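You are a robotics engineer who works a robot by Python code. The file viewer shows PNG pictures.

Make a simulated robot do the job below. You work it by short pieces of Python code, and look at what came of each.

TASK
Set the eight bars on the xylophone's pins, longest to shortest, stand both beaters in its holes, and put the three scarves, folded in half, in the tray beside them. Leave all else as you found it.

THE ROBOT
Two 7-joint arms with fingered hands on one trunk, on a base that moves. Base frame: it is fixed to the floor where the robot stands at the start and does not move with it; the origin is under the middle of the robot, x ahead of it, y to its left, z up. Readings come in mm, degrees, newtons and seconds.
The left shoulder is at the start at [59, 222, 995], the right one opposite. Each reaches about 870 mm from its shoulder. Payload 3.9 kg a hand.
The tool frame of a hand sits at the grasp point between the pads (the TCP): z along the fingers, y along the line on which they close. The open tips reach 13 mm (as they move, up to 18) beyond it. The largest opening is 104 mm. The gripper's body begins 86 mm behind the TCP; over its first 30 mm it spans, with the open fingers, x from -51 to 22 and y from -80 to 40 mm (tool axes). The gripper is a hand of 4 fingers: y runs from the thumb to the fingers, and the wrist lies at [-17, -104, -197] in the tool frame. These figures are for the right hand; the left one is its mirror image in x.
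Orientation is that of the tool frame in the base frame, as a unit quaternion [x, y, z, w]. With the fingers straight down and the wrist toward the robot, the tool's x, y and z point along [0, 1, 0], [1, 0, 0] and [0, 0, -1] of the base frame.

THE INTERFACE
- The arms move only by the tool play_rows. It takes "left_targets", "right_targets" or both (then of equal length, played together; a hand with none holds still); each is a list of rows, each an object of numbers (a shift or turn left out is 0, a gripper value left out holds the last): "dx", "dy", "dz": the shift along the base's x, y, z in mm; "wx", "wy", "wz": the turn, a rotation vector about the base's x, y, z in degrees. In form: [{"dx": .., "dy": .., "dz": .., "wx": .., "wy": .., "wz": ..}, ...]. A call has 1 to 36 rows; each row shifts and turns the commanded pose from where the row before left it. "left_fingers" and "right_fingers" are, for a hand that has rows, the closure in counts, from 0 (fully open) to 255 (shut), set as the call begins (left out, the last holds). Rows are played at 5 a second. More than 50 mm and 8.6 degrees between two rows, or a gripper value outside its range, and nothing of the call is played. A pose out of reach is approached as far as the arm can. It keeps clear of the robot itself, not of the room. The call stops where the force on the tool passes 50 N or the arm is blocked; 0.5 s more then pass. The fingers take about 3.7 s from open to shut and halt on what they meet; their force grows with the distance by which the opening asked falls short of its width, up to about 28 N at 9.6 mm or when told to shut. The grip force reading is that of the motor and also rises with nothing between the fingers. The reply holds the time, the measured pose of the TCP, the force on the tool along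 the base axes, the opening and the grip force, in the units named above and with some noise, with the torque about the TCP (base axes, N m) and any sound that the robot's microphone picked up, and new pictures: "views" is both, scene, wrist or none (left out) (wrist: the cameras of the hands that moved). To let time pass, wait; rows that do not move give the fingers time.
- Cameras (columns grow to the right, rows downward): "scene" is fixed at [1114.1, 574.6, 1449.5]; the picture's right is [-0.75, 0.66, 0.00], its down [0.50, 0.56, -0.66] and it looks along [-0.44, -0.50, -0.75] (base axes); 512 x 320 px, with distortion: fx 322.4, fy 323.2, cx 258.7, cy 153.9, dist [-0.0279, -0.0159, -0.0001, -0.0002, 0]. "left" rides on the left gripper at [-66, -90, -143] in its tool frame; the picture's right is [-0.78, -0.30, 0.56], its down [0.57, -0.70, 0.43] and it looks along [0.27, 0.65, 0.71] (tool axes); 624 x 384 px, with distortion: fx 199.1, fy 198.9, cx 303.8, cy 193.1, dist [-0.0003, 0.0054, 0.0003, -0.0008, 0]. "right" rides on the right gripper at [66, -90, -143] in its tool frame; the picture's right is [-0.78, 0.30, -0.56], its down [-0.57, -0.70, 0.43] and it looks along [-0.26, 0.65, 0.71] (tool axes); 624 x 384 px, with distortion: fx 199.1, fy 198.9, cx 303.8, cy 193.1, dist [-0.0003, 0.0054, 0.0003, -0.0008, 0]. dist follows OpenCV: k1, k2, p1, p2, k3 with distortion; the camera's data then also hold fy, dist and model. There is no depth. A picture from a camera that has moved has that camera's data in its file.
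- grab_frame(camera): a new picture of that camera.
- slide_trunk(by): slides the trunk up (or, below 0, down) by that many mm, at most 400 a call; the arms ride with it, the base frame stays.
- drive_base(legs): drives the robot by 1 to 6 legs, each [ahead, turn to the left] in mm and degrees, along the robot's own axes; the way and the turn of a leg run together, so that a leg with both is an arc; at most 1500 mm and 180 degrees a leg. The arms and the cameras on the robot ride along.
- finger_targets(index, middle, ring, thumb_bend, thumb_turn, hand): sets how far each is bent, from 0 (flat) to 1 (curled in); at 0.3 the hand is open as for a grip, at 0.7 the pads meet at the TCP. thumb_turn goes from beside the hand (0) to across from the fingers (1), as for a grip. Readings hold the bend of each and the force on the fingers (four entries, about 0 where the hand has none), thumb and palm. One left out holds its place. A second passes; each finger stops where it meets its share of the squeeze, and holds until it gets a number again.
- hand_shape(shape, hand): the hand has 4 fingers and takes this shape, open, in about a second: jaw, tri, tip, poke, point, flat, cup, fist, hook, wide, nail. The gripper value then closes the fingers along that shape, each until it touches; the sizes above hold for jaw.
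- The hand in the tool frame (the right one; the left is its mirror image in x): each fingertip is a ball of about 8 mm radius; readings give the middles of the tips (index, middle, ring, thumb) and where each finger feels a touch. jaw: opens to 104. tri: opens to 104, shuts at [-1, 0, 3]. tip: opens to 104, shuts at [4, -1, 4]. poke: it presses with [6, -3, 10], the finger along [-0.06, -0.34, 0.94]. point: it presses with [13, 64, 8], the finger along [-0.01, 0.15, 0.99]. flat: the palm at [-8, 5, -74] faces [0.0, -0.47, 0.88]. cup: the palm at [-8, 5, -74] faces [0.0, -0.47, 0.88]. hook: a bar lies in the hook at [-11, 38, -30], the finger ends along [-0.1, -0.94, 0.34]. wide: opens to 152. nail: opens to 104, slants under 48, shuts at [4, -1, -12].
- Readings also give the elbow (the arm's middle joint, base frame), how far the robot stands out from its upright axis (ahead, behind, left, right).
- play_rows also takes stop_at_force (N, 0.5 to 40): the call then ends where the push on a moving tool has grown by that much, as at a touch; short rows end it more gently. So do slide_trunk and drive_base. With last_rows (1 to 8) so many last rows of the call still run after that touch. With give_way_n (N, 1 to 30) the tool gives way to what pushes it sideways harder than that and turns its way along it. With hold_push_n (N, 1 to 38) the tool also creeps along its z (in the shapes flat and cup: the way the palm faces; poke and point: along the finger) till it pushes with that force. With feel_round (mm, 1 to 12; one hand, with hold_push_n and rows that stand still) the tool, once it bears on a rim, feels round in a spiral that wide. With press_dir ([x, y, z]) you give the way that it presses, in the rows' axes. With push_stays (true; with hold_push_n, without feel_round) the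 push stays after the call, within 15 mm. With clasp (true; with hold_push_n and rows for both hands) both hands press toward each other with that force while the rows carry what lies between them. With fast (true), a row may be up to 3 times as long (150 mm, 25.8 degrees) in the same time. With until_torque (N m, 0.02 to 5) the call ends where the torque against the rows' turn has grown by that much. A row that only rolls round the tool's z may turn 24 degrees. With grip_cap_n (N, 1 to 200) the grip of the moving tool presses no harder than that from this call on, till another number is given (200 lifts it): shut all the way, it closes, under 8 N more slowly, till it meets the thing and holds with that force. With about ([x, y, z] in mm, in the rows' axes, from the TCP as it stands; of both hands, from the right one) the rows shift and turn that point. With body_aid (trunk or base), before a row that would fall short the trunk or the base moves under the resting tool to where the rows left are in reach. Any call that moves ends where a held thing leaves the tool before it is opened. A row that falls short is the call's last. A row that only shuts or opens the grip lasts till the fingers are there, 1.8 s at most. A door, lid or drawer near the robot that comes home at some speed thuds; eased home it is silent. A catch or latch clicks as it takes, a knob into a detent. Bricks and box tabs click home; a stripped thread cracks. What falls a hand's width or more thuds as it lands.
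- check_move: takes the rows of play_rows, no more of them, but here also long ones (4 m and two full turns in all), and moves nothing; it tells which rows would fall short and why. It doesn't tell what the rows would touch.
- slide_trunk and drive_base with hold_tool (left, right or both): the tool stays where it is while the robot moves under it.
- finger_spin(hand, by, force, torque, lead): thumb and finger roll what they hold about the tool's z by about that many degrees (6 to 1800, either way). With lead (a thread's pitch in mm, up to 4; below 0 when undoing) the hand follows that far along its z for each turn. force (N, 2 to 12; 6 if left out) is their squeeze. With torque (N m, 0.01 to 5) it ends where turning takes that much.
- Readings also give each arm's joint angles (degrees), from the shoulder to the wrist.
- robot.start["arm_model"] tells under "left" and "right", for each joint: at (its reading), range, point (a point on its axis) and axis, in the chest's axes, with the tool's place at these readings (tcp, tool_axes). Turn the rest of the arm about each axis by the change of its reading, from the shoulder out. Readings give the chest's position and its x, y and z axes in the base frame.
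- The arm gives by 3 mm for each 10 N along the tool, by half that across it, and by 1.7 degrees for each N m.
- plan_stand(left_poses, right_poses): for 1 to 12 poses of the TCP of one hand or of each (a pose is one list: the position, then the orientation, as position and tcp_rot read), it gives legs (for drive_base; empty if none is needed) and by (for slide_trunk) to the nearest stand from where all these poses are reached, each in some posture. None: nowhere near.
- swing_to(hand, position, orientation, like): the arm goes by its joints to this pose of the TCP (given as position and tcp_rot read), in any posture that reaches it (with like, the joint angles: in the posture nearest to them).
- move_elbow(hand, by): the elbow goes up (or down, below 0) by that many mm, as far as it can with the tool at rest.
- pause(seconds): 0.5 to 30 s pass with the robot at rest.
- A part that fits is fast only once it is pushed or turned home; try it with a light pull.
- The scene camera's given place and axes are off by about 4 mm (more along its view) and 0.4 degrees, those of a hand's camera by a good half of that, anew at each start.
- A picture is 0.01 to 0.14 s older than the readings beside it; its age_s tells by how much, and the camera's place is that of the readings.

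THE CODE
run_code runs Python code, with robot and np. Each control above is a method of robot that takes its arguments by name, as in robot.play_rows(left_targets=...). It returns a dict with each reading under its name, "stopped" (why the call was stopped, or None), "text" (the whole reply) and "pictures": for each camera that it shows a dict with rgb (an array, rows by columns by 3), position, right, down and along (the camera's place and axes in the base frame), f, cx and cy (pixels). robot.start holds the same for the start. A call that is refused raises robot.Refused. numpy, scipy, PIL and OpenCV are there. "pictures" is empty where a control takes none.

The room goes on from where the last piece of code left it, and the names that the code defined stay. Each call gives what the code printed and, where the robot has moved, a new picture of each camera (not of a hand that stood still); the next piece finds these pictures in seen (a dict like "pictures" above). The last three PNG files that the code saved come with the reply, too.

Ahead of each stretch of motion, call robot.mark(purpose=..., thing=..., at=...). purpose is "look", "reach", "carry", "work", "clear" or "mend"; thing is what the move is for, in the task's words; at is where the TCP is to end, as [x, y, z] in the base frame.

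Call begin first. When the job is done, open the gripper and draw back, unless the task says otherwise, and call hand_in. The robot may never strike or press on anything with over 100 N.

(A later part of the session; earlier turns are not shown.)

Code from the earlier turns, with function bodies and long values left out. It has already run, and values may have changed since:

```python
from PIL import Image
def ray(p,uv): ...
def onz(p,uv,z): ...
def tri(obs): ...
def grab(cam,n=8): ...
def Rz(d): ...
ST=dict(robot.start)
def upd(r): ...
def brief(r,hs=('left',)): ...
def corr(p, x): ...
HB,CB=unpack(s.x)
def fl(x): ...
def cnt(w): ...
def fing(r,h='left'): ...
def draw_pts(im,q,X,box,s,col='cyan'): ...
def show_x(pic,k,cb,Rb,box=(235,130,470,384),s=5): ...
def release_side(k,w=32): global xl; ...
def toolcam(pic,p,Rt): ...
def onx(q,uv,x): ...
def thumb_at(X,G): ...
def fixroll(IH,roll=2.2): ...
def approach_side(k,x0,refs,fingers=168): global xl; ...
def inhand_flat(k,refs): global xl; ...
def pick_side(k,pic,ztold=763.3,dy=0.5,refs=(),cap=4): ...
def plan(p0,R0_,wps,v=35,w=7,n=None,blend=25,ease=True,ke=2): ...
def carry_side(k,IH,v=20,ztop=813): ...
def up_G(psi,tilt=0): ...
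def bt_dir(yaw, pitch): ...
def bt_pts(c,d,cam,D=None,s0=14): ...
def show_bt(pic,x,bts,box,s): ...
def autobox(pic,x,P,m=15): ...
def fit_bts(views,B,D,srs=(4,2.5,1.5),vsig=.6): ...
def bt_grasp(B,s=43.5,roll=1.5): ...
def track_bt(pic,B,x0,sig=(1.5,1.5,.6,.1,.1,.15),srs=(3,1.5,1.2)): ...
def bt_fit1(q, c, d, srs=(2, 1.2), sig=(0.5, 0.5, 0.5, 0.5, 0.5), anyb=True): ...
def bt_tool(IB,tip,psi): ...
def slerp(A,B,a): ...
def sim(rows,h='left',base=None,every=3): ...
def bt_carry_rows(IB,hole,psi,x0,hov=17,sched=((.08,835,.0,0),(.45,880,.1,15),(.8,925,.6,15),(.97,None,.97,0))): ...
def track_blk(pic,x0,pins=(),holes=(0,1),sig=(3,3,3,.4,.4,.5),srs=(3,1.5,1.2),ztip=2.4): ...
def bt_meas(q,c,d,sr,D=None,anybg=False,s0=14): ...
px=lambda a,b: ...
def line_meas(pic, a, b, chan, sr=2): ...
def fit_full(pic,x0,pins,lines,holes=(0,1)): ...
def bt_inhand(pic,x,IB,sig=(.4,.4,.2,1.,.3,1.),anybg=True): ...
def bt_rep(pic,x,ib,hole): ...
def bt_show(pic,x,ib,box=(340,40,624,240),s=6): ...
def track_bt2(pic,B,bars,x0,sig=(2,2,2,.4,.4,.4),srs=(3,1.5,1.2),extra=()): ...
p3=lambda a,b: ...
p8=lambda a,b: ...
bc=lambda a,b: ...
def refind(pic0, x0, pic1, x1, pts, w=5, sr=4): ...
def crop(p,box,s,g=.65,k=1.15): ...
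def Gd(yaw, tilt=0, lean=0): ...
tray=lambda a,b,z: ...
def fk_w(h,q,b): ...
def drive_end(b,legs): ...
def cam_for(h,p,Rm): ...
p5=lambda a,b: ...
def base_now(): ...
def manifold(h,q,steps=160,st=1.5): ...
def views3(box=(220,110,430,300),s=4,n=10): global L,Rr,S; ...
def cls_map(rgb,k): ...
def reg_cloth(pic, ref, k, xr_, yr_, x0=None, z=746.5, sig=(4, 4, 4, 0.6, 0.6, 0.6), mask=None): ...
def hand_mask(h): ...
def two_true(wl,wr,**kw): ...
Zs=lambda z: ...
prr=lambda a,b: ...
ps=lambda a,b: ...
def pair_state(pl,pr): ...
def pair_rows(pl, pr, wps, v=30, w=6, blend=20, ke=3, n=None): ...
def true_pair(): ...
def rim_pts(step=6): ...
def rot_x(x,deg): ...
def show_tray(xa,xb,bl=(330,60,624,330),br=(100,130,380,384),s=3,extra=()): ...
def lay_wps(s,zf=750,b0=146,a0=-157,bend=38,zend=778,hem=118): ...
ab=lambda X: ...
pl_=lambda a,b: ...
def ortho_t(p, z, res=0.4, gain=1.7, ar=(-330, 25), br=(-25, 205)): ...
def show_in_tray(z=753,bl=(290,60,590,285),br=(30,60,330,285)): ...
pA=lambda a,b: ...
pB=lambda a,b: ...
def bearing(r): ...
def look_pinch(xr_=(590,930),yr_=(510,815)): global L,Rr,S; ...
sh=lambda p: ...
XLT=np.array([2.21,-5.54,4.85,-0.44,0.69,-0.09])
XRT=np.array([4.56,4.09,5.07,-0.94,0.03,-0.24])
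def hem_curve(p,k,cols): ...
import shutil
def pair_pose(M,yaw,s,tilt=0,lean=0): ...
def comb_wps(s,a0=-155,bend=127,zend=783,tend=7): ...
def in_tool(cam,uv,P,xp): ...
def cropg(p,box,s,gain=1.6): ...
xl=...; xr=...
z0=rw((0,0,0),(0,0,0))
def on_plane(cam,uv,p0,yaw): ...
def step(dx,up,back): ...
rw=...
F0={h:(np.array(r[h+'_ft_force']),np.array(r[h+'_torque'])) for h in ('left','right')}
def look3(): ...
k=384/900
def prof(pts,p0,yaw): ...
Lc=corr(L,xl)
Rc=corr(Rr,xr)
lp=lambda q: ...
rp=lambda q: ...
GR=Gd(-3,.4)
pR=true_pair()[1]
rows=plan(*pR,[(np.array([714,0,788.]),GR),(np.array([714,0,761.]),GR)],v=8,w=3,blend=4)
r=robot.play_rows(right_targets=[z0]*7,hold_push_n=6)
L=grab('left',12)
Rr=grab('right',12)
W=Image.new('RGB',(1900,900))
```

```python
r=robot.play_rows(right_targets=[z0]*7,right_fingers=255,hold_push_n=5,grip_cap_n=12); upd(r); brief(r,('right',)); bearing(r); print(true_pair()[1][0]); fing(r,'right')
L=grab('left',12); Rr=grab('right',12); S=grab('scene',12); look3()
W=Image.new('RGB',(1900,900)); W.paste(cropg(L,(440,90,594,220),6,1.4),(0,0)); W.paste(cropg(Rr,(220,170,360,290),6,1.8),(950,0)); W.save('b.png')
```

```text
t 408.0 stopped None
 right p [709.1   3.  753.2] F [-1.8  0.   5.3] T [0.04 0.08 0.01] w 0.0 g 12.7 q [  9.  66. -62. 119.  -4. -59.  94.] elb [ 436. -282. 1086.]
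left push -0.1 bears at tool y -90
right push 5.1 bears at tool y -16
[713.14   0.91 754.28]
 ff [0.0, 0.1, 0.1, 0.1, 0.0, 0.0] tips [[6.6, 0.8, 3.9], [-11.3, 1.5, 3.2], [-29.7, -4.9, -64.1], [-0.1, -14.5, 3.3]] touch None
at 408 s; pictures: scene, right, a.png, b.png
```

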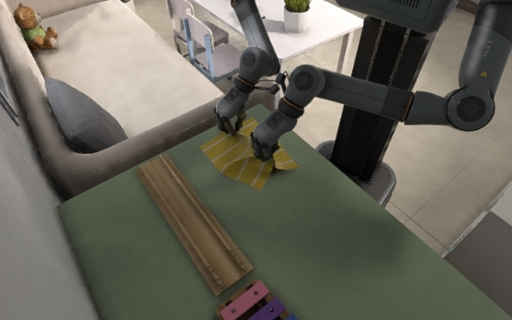

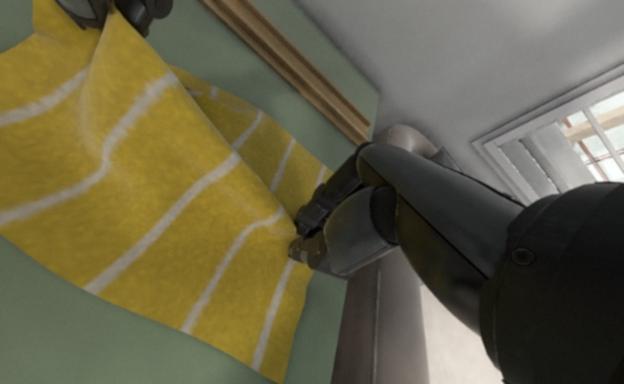

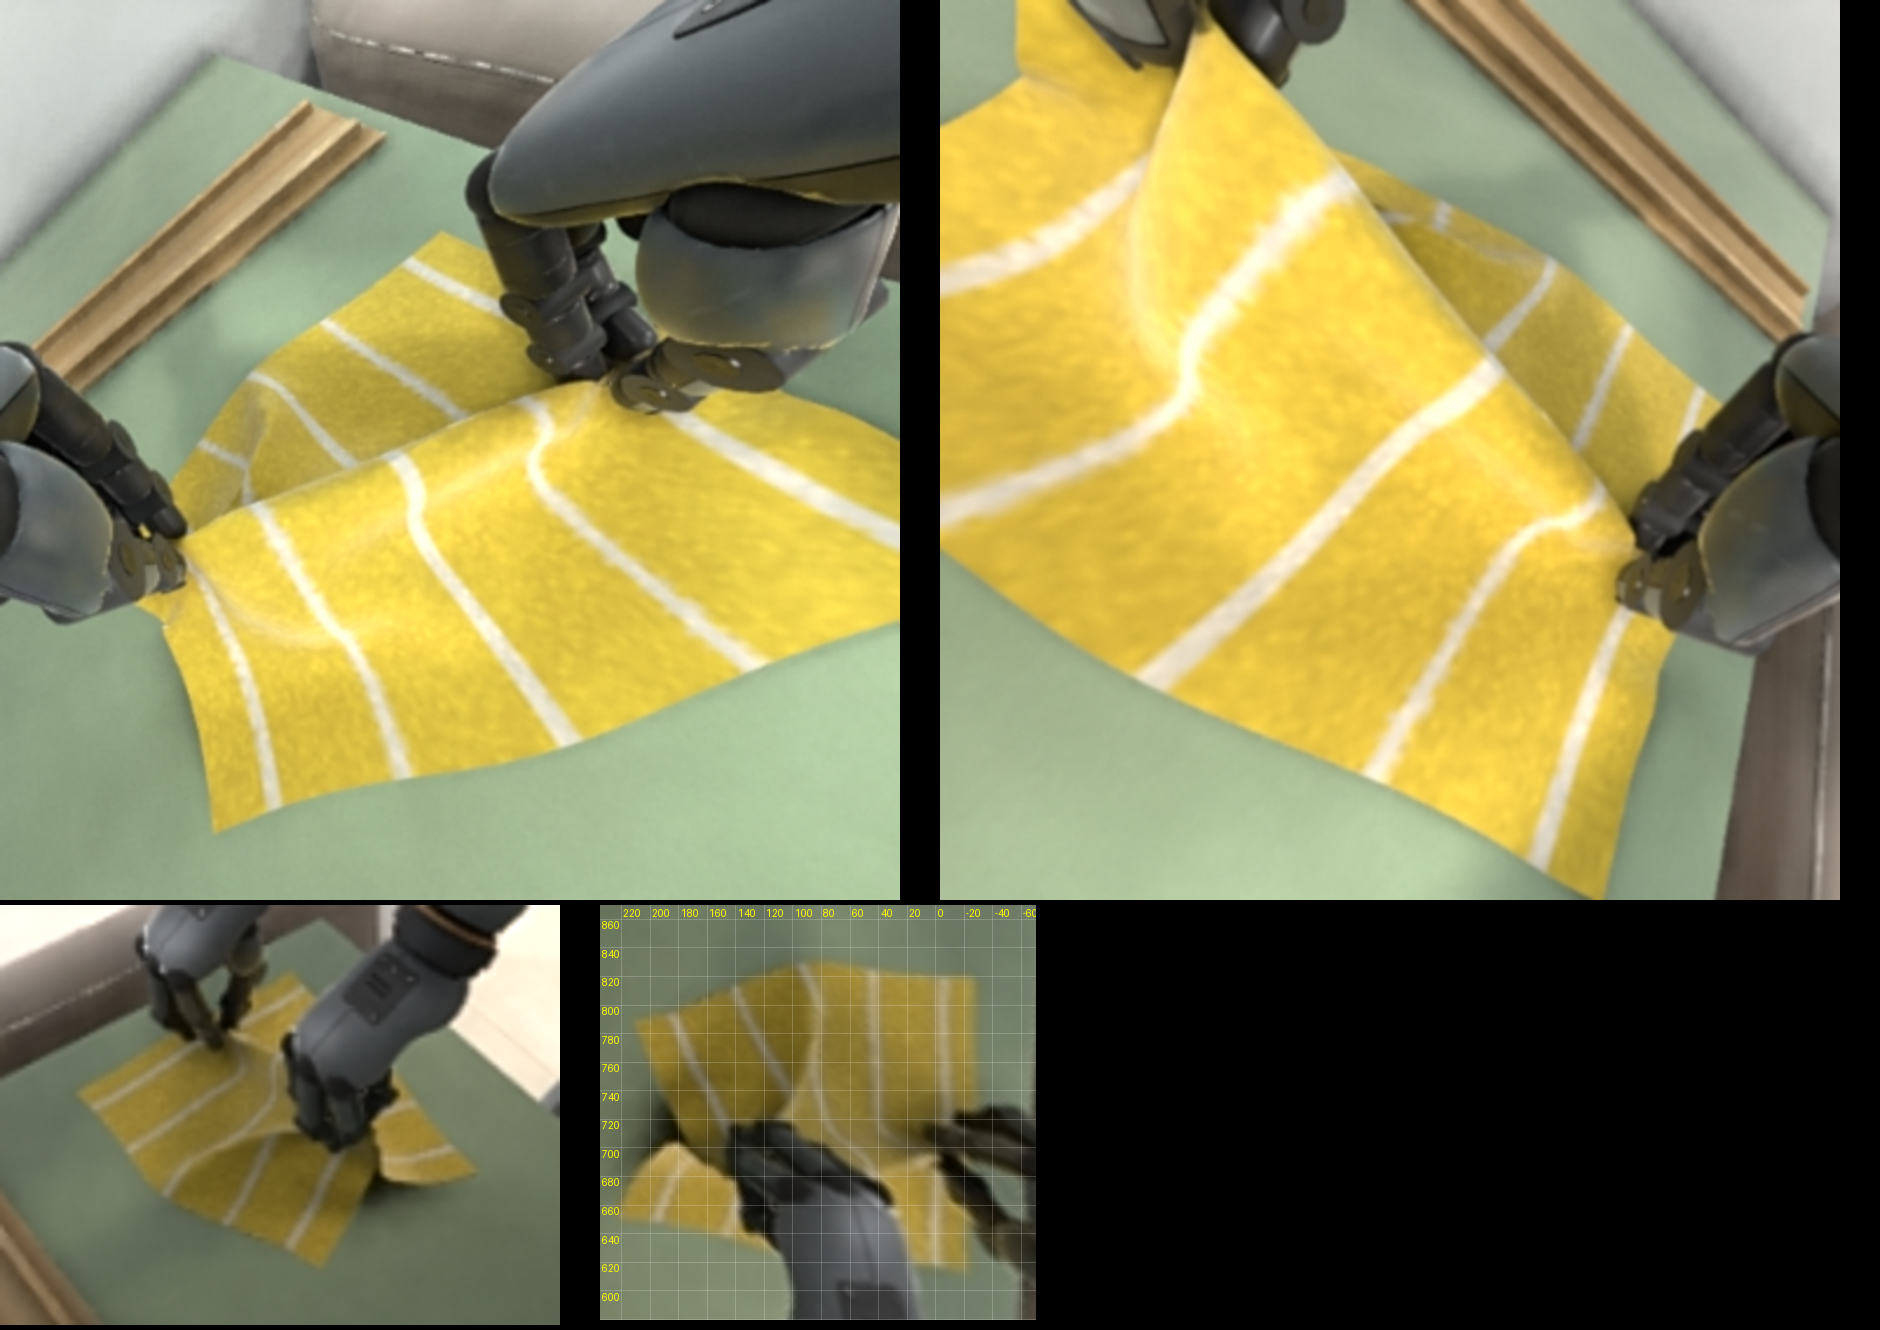

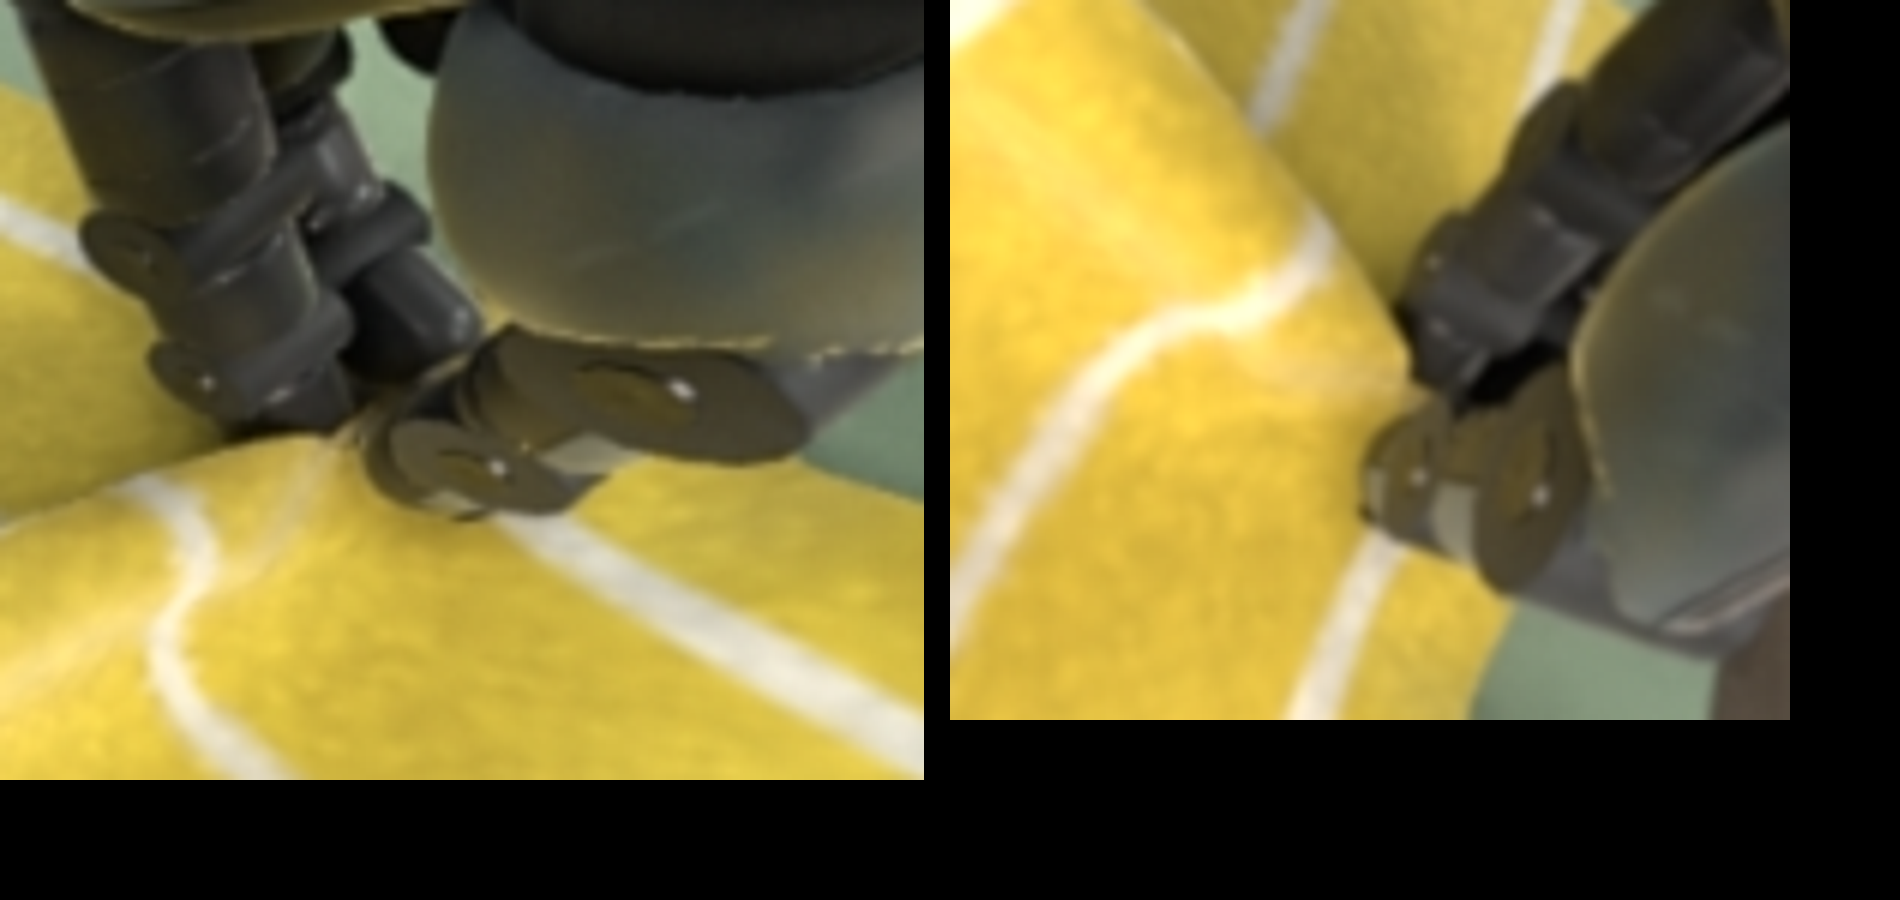

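```python
robot.mark(purpose='carry',thing='yellow scarf',at=[720,77,850])
pL,pR=true_pair()
wl=[(pL[0]+Zs(2),pL[1]),(pL[0]+Zs(8),pL[1]),(pL[0]+Zs(32),pL[1])]
wr=[(pR[0]+np.array([0,-8,30]),pR[1]),(np.array([713,-13,815.]),pR[1]),(np.array([713,-13.5,843.]),pR[1])]
n=10; ar=plan(*pR,wr,n=n,v=12,w=3,blend=8); al=[rw(Zs(d)) for d in (0,0,1,2,3,4,7,7,5,3)]
r=robot.play_rows(left_targets=al,right_targets=ar); upd(r); brief(r,('left','right')); print(true_pair()[0][0],true_pair()[1][0],pair_state(*true_pair()))
L=grab('left',12); Rr=grab('right',12); S=grab('scene',12); look3()
```

```text
t 410.4 stopped None
 left p [730.8 169.5 841.7] F [ 0.  -0.1  0.9] T [-0.01  0.05 -0.01] w 0.0 g 12.0 q [ 36.  21. -69. 104.   7. -78.  68.] elb [ 443.  489. 1006.]
 right p [709.3 -12.3 840.5] F [ 0.2  0.1 -0.2] T [0.01 0.03 0.  ] w 0.0 g 11.7 q [ 10.  80. -55. 134.   7. -63.  93.] elb [ 437. -308. 1151.]
[730.18 167.3  846.28] [713.56 -13.58 841.72] (array([721.87,  76.86, 844.  ]), np.float64(-5.24971384834447), np.float64(90.82218275276752))
at 411 s; pictures: scene, right, left, a.png
```

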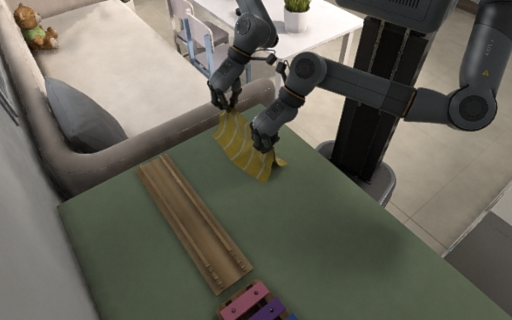

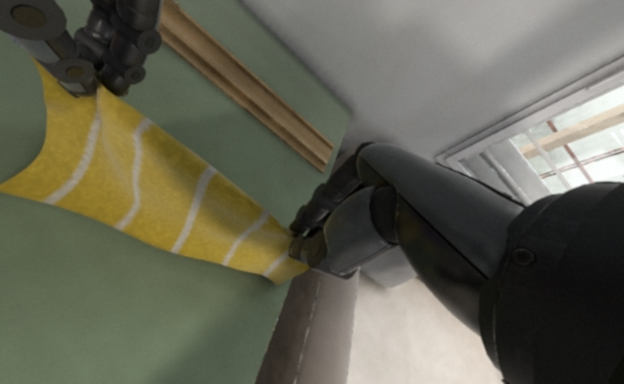

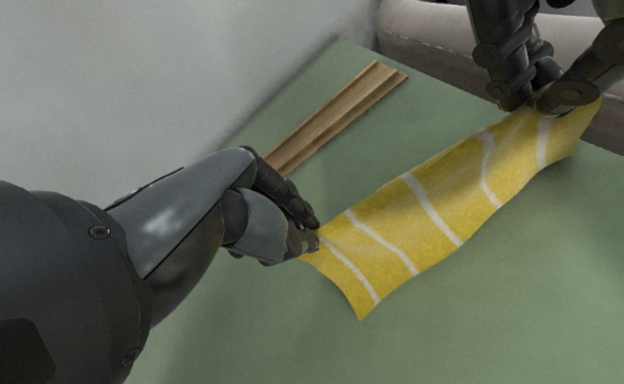

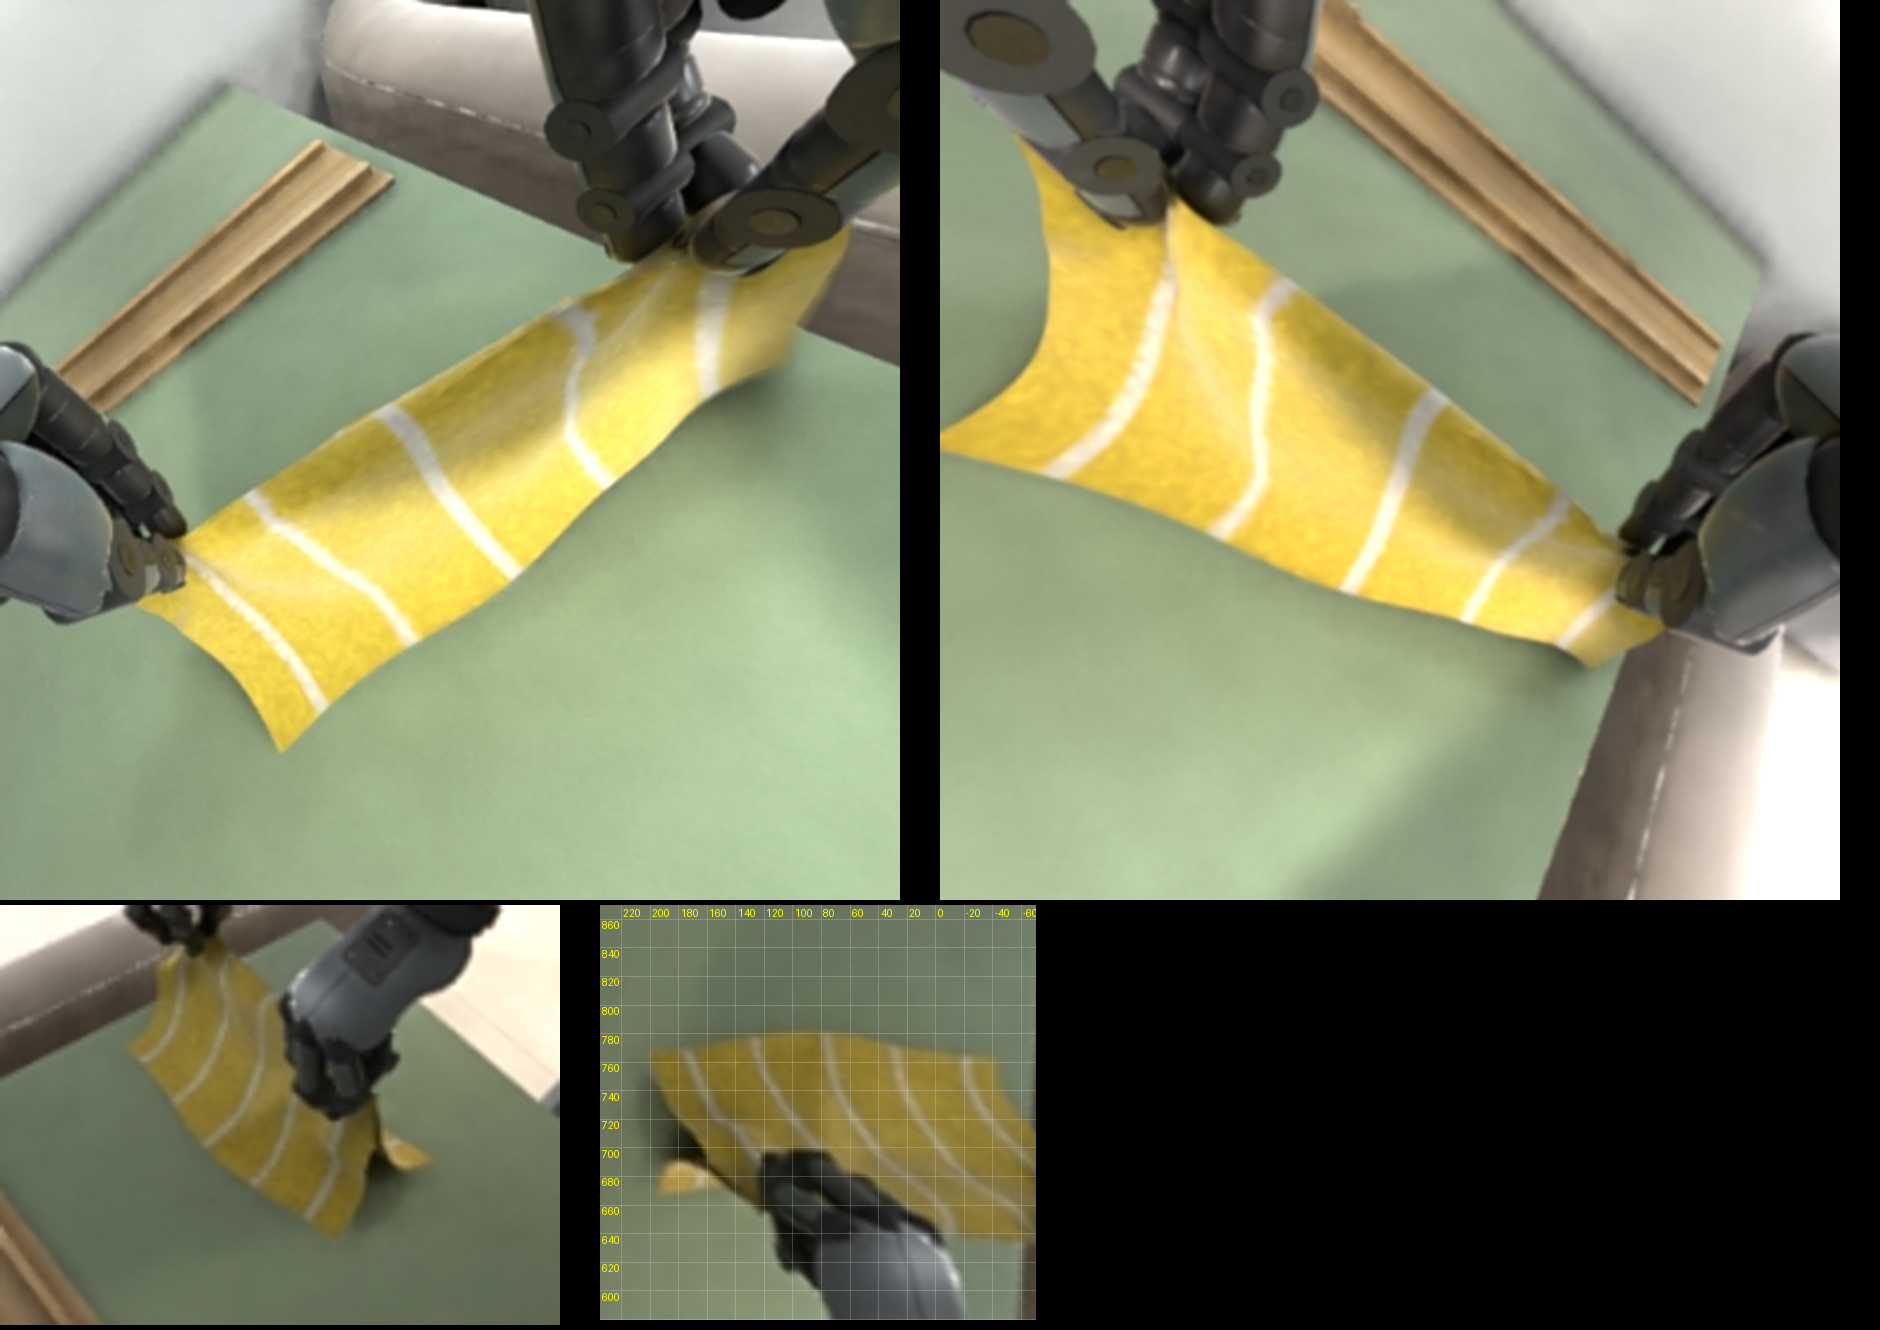

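```python
bP=base_now(); M3=np.r_[bP[:2],0]+Rz(bP[2])@[510,-110,893]; print(M3)
Mc,yc,sc=pair_state(*true_pair())
a_,b_=pair_rows(*true_pair(),[(Mc+np.array([4,6,40]),yc+3,91,1,0),(M3,bP[2]+4,91,3,0)],v=14,w=2.6,blend=12); print(len(a_))
c=robot.check_move(left_targets=a_,right_targets=b_); print(c['text'])
if c['text'].startswith('every row'):
    robot.mark(purpose='carry',thing='yellow scarf',at=list(tray(-155,120,786).round()))
    r=robot.play_rows(left_targets=a_,right_targets=b_); upd(r); brief(r,('left','right')); print(true_pair()[0][0],true_pair()[1][0],pair_state(*true_pair()))
    views3(box=(170,70,320,200),s=6)
```

```text
[756.39 146.31 893.  ]
13
every row is in reach
left fingertips at the last pose, as now bent (base frame): [[743.0, 232.0, 884.0], [737.0, 249.0, 884.0], [719.0, 264.0, 951.0], [727.0, 236.0, 883.0]]
right fingertips at the last pose, as now bent (base frame): [[774.0, 67.0, 888.0], [779.0, 50.0, 889.0], [774.0, 28.0, 955.0], [760.0, 57.0, 888.0]]
t 413.4 stopped None
 left p [734.9 237.2 887.6] F [0.7 0.3 1. ] T [-0.07  0.16 -0.03] w 0.0 g 11.7 q [ 33.  25. -63. 112.   1. -92.  77.] elb [ 429.  508. 1005.]
 right p [775.   60.4 891.9] F [-0.4 -0.2 -0.2] T [ 0.05 -0.05  0.  ] w 0.0 g 11.5 q [ 25.  73. -56. 129.  20. -58.  73.] elb [ 490. -281. 1139.]
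[734.35 234.96 892.34] [779.09  58.86 892.17] (array([756.72, 146.91, 892.26]), np.float64(14.254631613763195), np.float64(90.85078187748047))
at 414 s; pictures: scene, right, left, a.png
```

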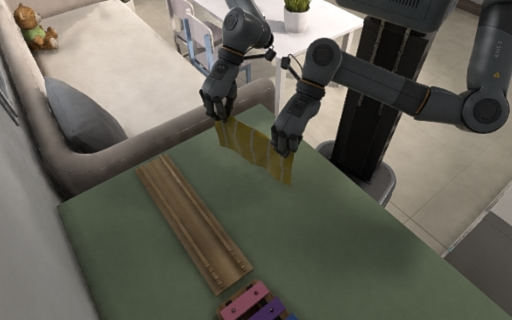

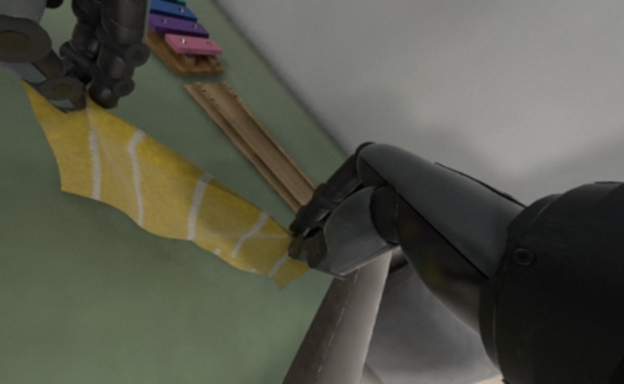

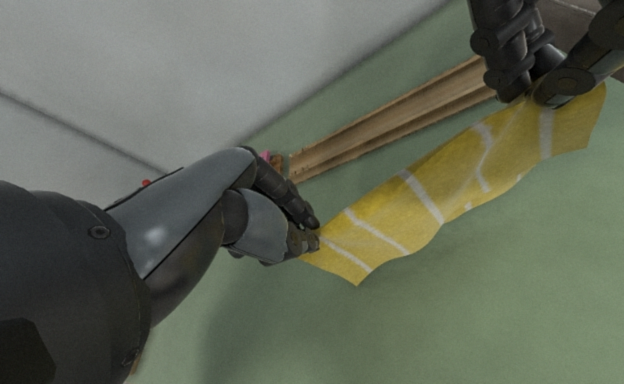

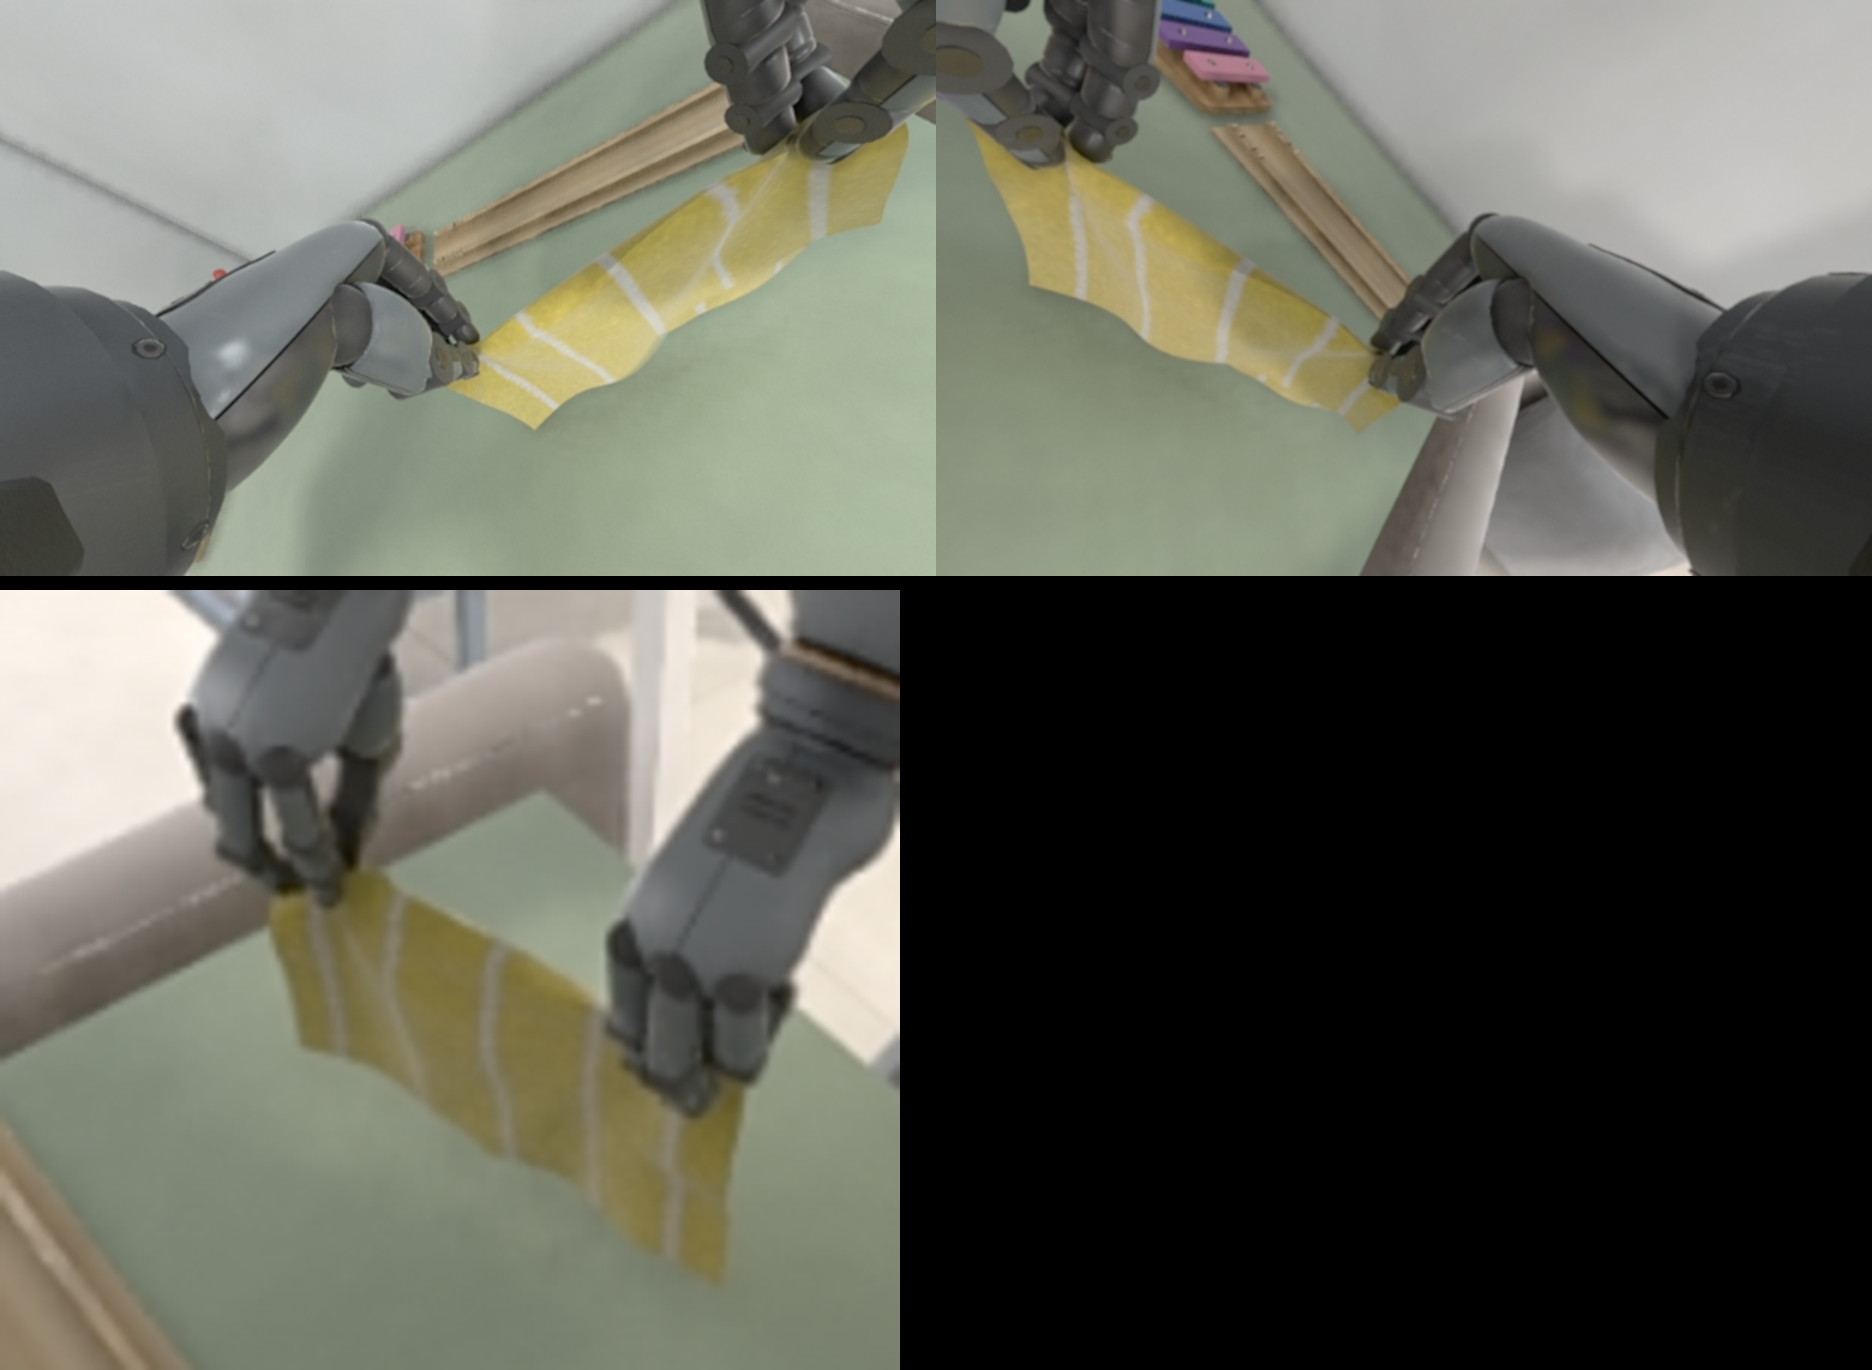

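```python
Lc=corr(L,xl); Rc=corr(Rr,xr); Sc=corr(S,CB['S0']); Mc,yc,sc=pair_state(*true_pair())
l_=lambda q: np.array(q)/1.5-.5; r_=lambda q: (np.array(q)-[936,0])/1.5-.5; s_=lambda q: np.array([170+q[0]/6-.5,70+(q[1]-590)/6-.5])
loc=lambda X: (Rz(-yc)@(X-Mc)).round(1)
for nm,a,b in (('near Lcorner',(535,430),(1030,285)),('near s5',(557,408),(1082,299)),('near s4',(611,381),(1146,338)),('near s3',(663,331),(1222,362)),('near s2',(728,288),(1287,385)),('near s1',(818,238),(1343,414)),('near Rcorner',(882,222),(1359,431)),('crest s4',(520,313),(1145,195)),('crest s3',(603,254),(1247,263)),('crest s2',(720,183),(1333,318))):
    X,e=tri([(Lc,l_(a)),(Rc,r_(b))]); print(nm,loc(X),e)
for nm,a,b,c in (('far s3',(701,310),(1262,380),(510,1158)),('far s2',(779,266),(1313,405),(422,1098))):
    X,e=tri([(Lc,l_(a)),(Rc,r_(b)),(Sc,s_(c))]); print(nm,loc(X),e)
n=Rz(yc)@[1,0,0]
for nm,c in (('Lcorner',(722,1283)),('s5',(672,1260)),('s4',(592,1198)),('s3',(510,1158)),('s2',(422,1098)),('s1',(340,1056)),('Rcorner',(302,1046))):
    d=ray(Sc,s_(c)); o=Sc['position']; print('far',nm,[loc(o+d*((Mc+n*f-o)@n)/(d@n)) for f in (-10,0,10)])
```

```text
near Lcorner [ -19.5  111.8 -135.9] [0.18, 0.26]
near s5 [ -14.3   83.8 -130.1] [0.26, 0.34]
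near s4 [ -21.2   33.7 -115.6] [1.11, 1.24]
near s3 [ -14.   -16.1 -103.4] [2.92, 2.72]
near s2 [  -5.8  -66.9 -110.1] [0.81, 0.66]
near s1 [  -7.3 -119.  -104.5] [0.02, 0.02]
near Rcorner [ -21.8 -128.2  -83.9] [2.29, 1.41]
crest s4 [-8.4 46.7  8.7] [0.5, 0.61]
crest s3 [-8.3 -2.   9.1] [1.98, 1.96]
crest s2 [-16.  -48.9  18.3] [0.22, 0.18]
far s3 [  -7.9  -35.2 -134.3] [15.21, 12.83, 11.25]
far s2 [ -10.9  -82.4 -118.8] [19.4, 10.79, 10.47]
far Lcorner [array([ -10. ,  112.9, -142.7]), array([   0. ,  117.5, -127.6]), array([  10. ,  122.2, -112.6])]
far s5 [array([ -10. ,   87. , -145.1]), array([  -0. ,   92.2, -130. ]), array([  10. ,   97.5, -114.9])]
far s4 [array([ -10. ,   43.8, -130.9]), array([  -0. ,   49.9, -116.1]), array([  10. ,   56.1, -101.3])]
far s3 [array([ -10. ,   -1.4, -133.1]), array([   0. ,    5.7, -118.2]), array([  10. ,   12.9, -103.4])]
far s2 [array([ -10. ,  -51.3, -122.9]), array([   0. ,  -43. , -108.2]), array([ 10. , -34.8, -93.6])]
far s1 [array([ -10. ,  -99.9, -123.5]), array([  -0. ,  -90.6, -108.8]), array([ 10. , -81.4, -94.2])]
far Rcorner [array([ -10., -124., -131.]), array([  -0. , -114.2, -116.2]), array([  10. , -104.4, -101.4])]
at 414 s; pictures: none, as the robot has not moved
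```

```python
print(drive_end(base_now(),[[267,61]])[-1])
r=robot.drive_base(legs=[[267,61]]); upd(r); brief(r,('left','right')); print(base_now())
xl=XLT.copy(); xr=XRT.copy()
views3(); print([ab(p[0]) for p in true_pair()],pair_state(*true_pair())); shutil.copy('a.png','b.png')
W=Image.new('RGB',(1900,1000)); bl=(270,0,530,250); br=(90,0,350,250)
for i,(p,x,box) in enumerate(((L,xl,bl),(Rr,xr,br))):
    im=crop(p,box,4); draw_pts(im,corr(p,x),rim_pts(),box,4,'cyan'); W.paste(im.crop((0,0,945,1000)),(950*i,0))
W.save('a.png')
```

```text
[428.69 331.13  71.1 ]
t 417.9 stopped None
 left p [597.5 808.3 887.4] F [-0.3  0.8  0.9] T [-0.17 -0.03 -0.04] w 0.0 g 12.3 q [ 33.  25. -63. 112.   1. -92.  77.] elb [ 216.  664. 1004.]
 right p [772.3 761.  891.6] F [ 0.  -0.3 -0.2] T [ 0.04  0.02 -0.01] w 0.0 g 12.0 q [ 25.  73. -56. 129.  20. -58.  73.] elb [ 941.  348. 1140.]
(426.9, 332.9, 72.21189107089839, 1222.7)
[array([-338. ,  -36.4,  891.9]), array([-156.7,  -62.4,  895.3])] (array([687.67, 782.1 , 893.6 ]), np.float64(77.60441487313864), np.float64(91.58727717028816))
at 418 s; pictures: scene, right, left, b.png, a.png
```

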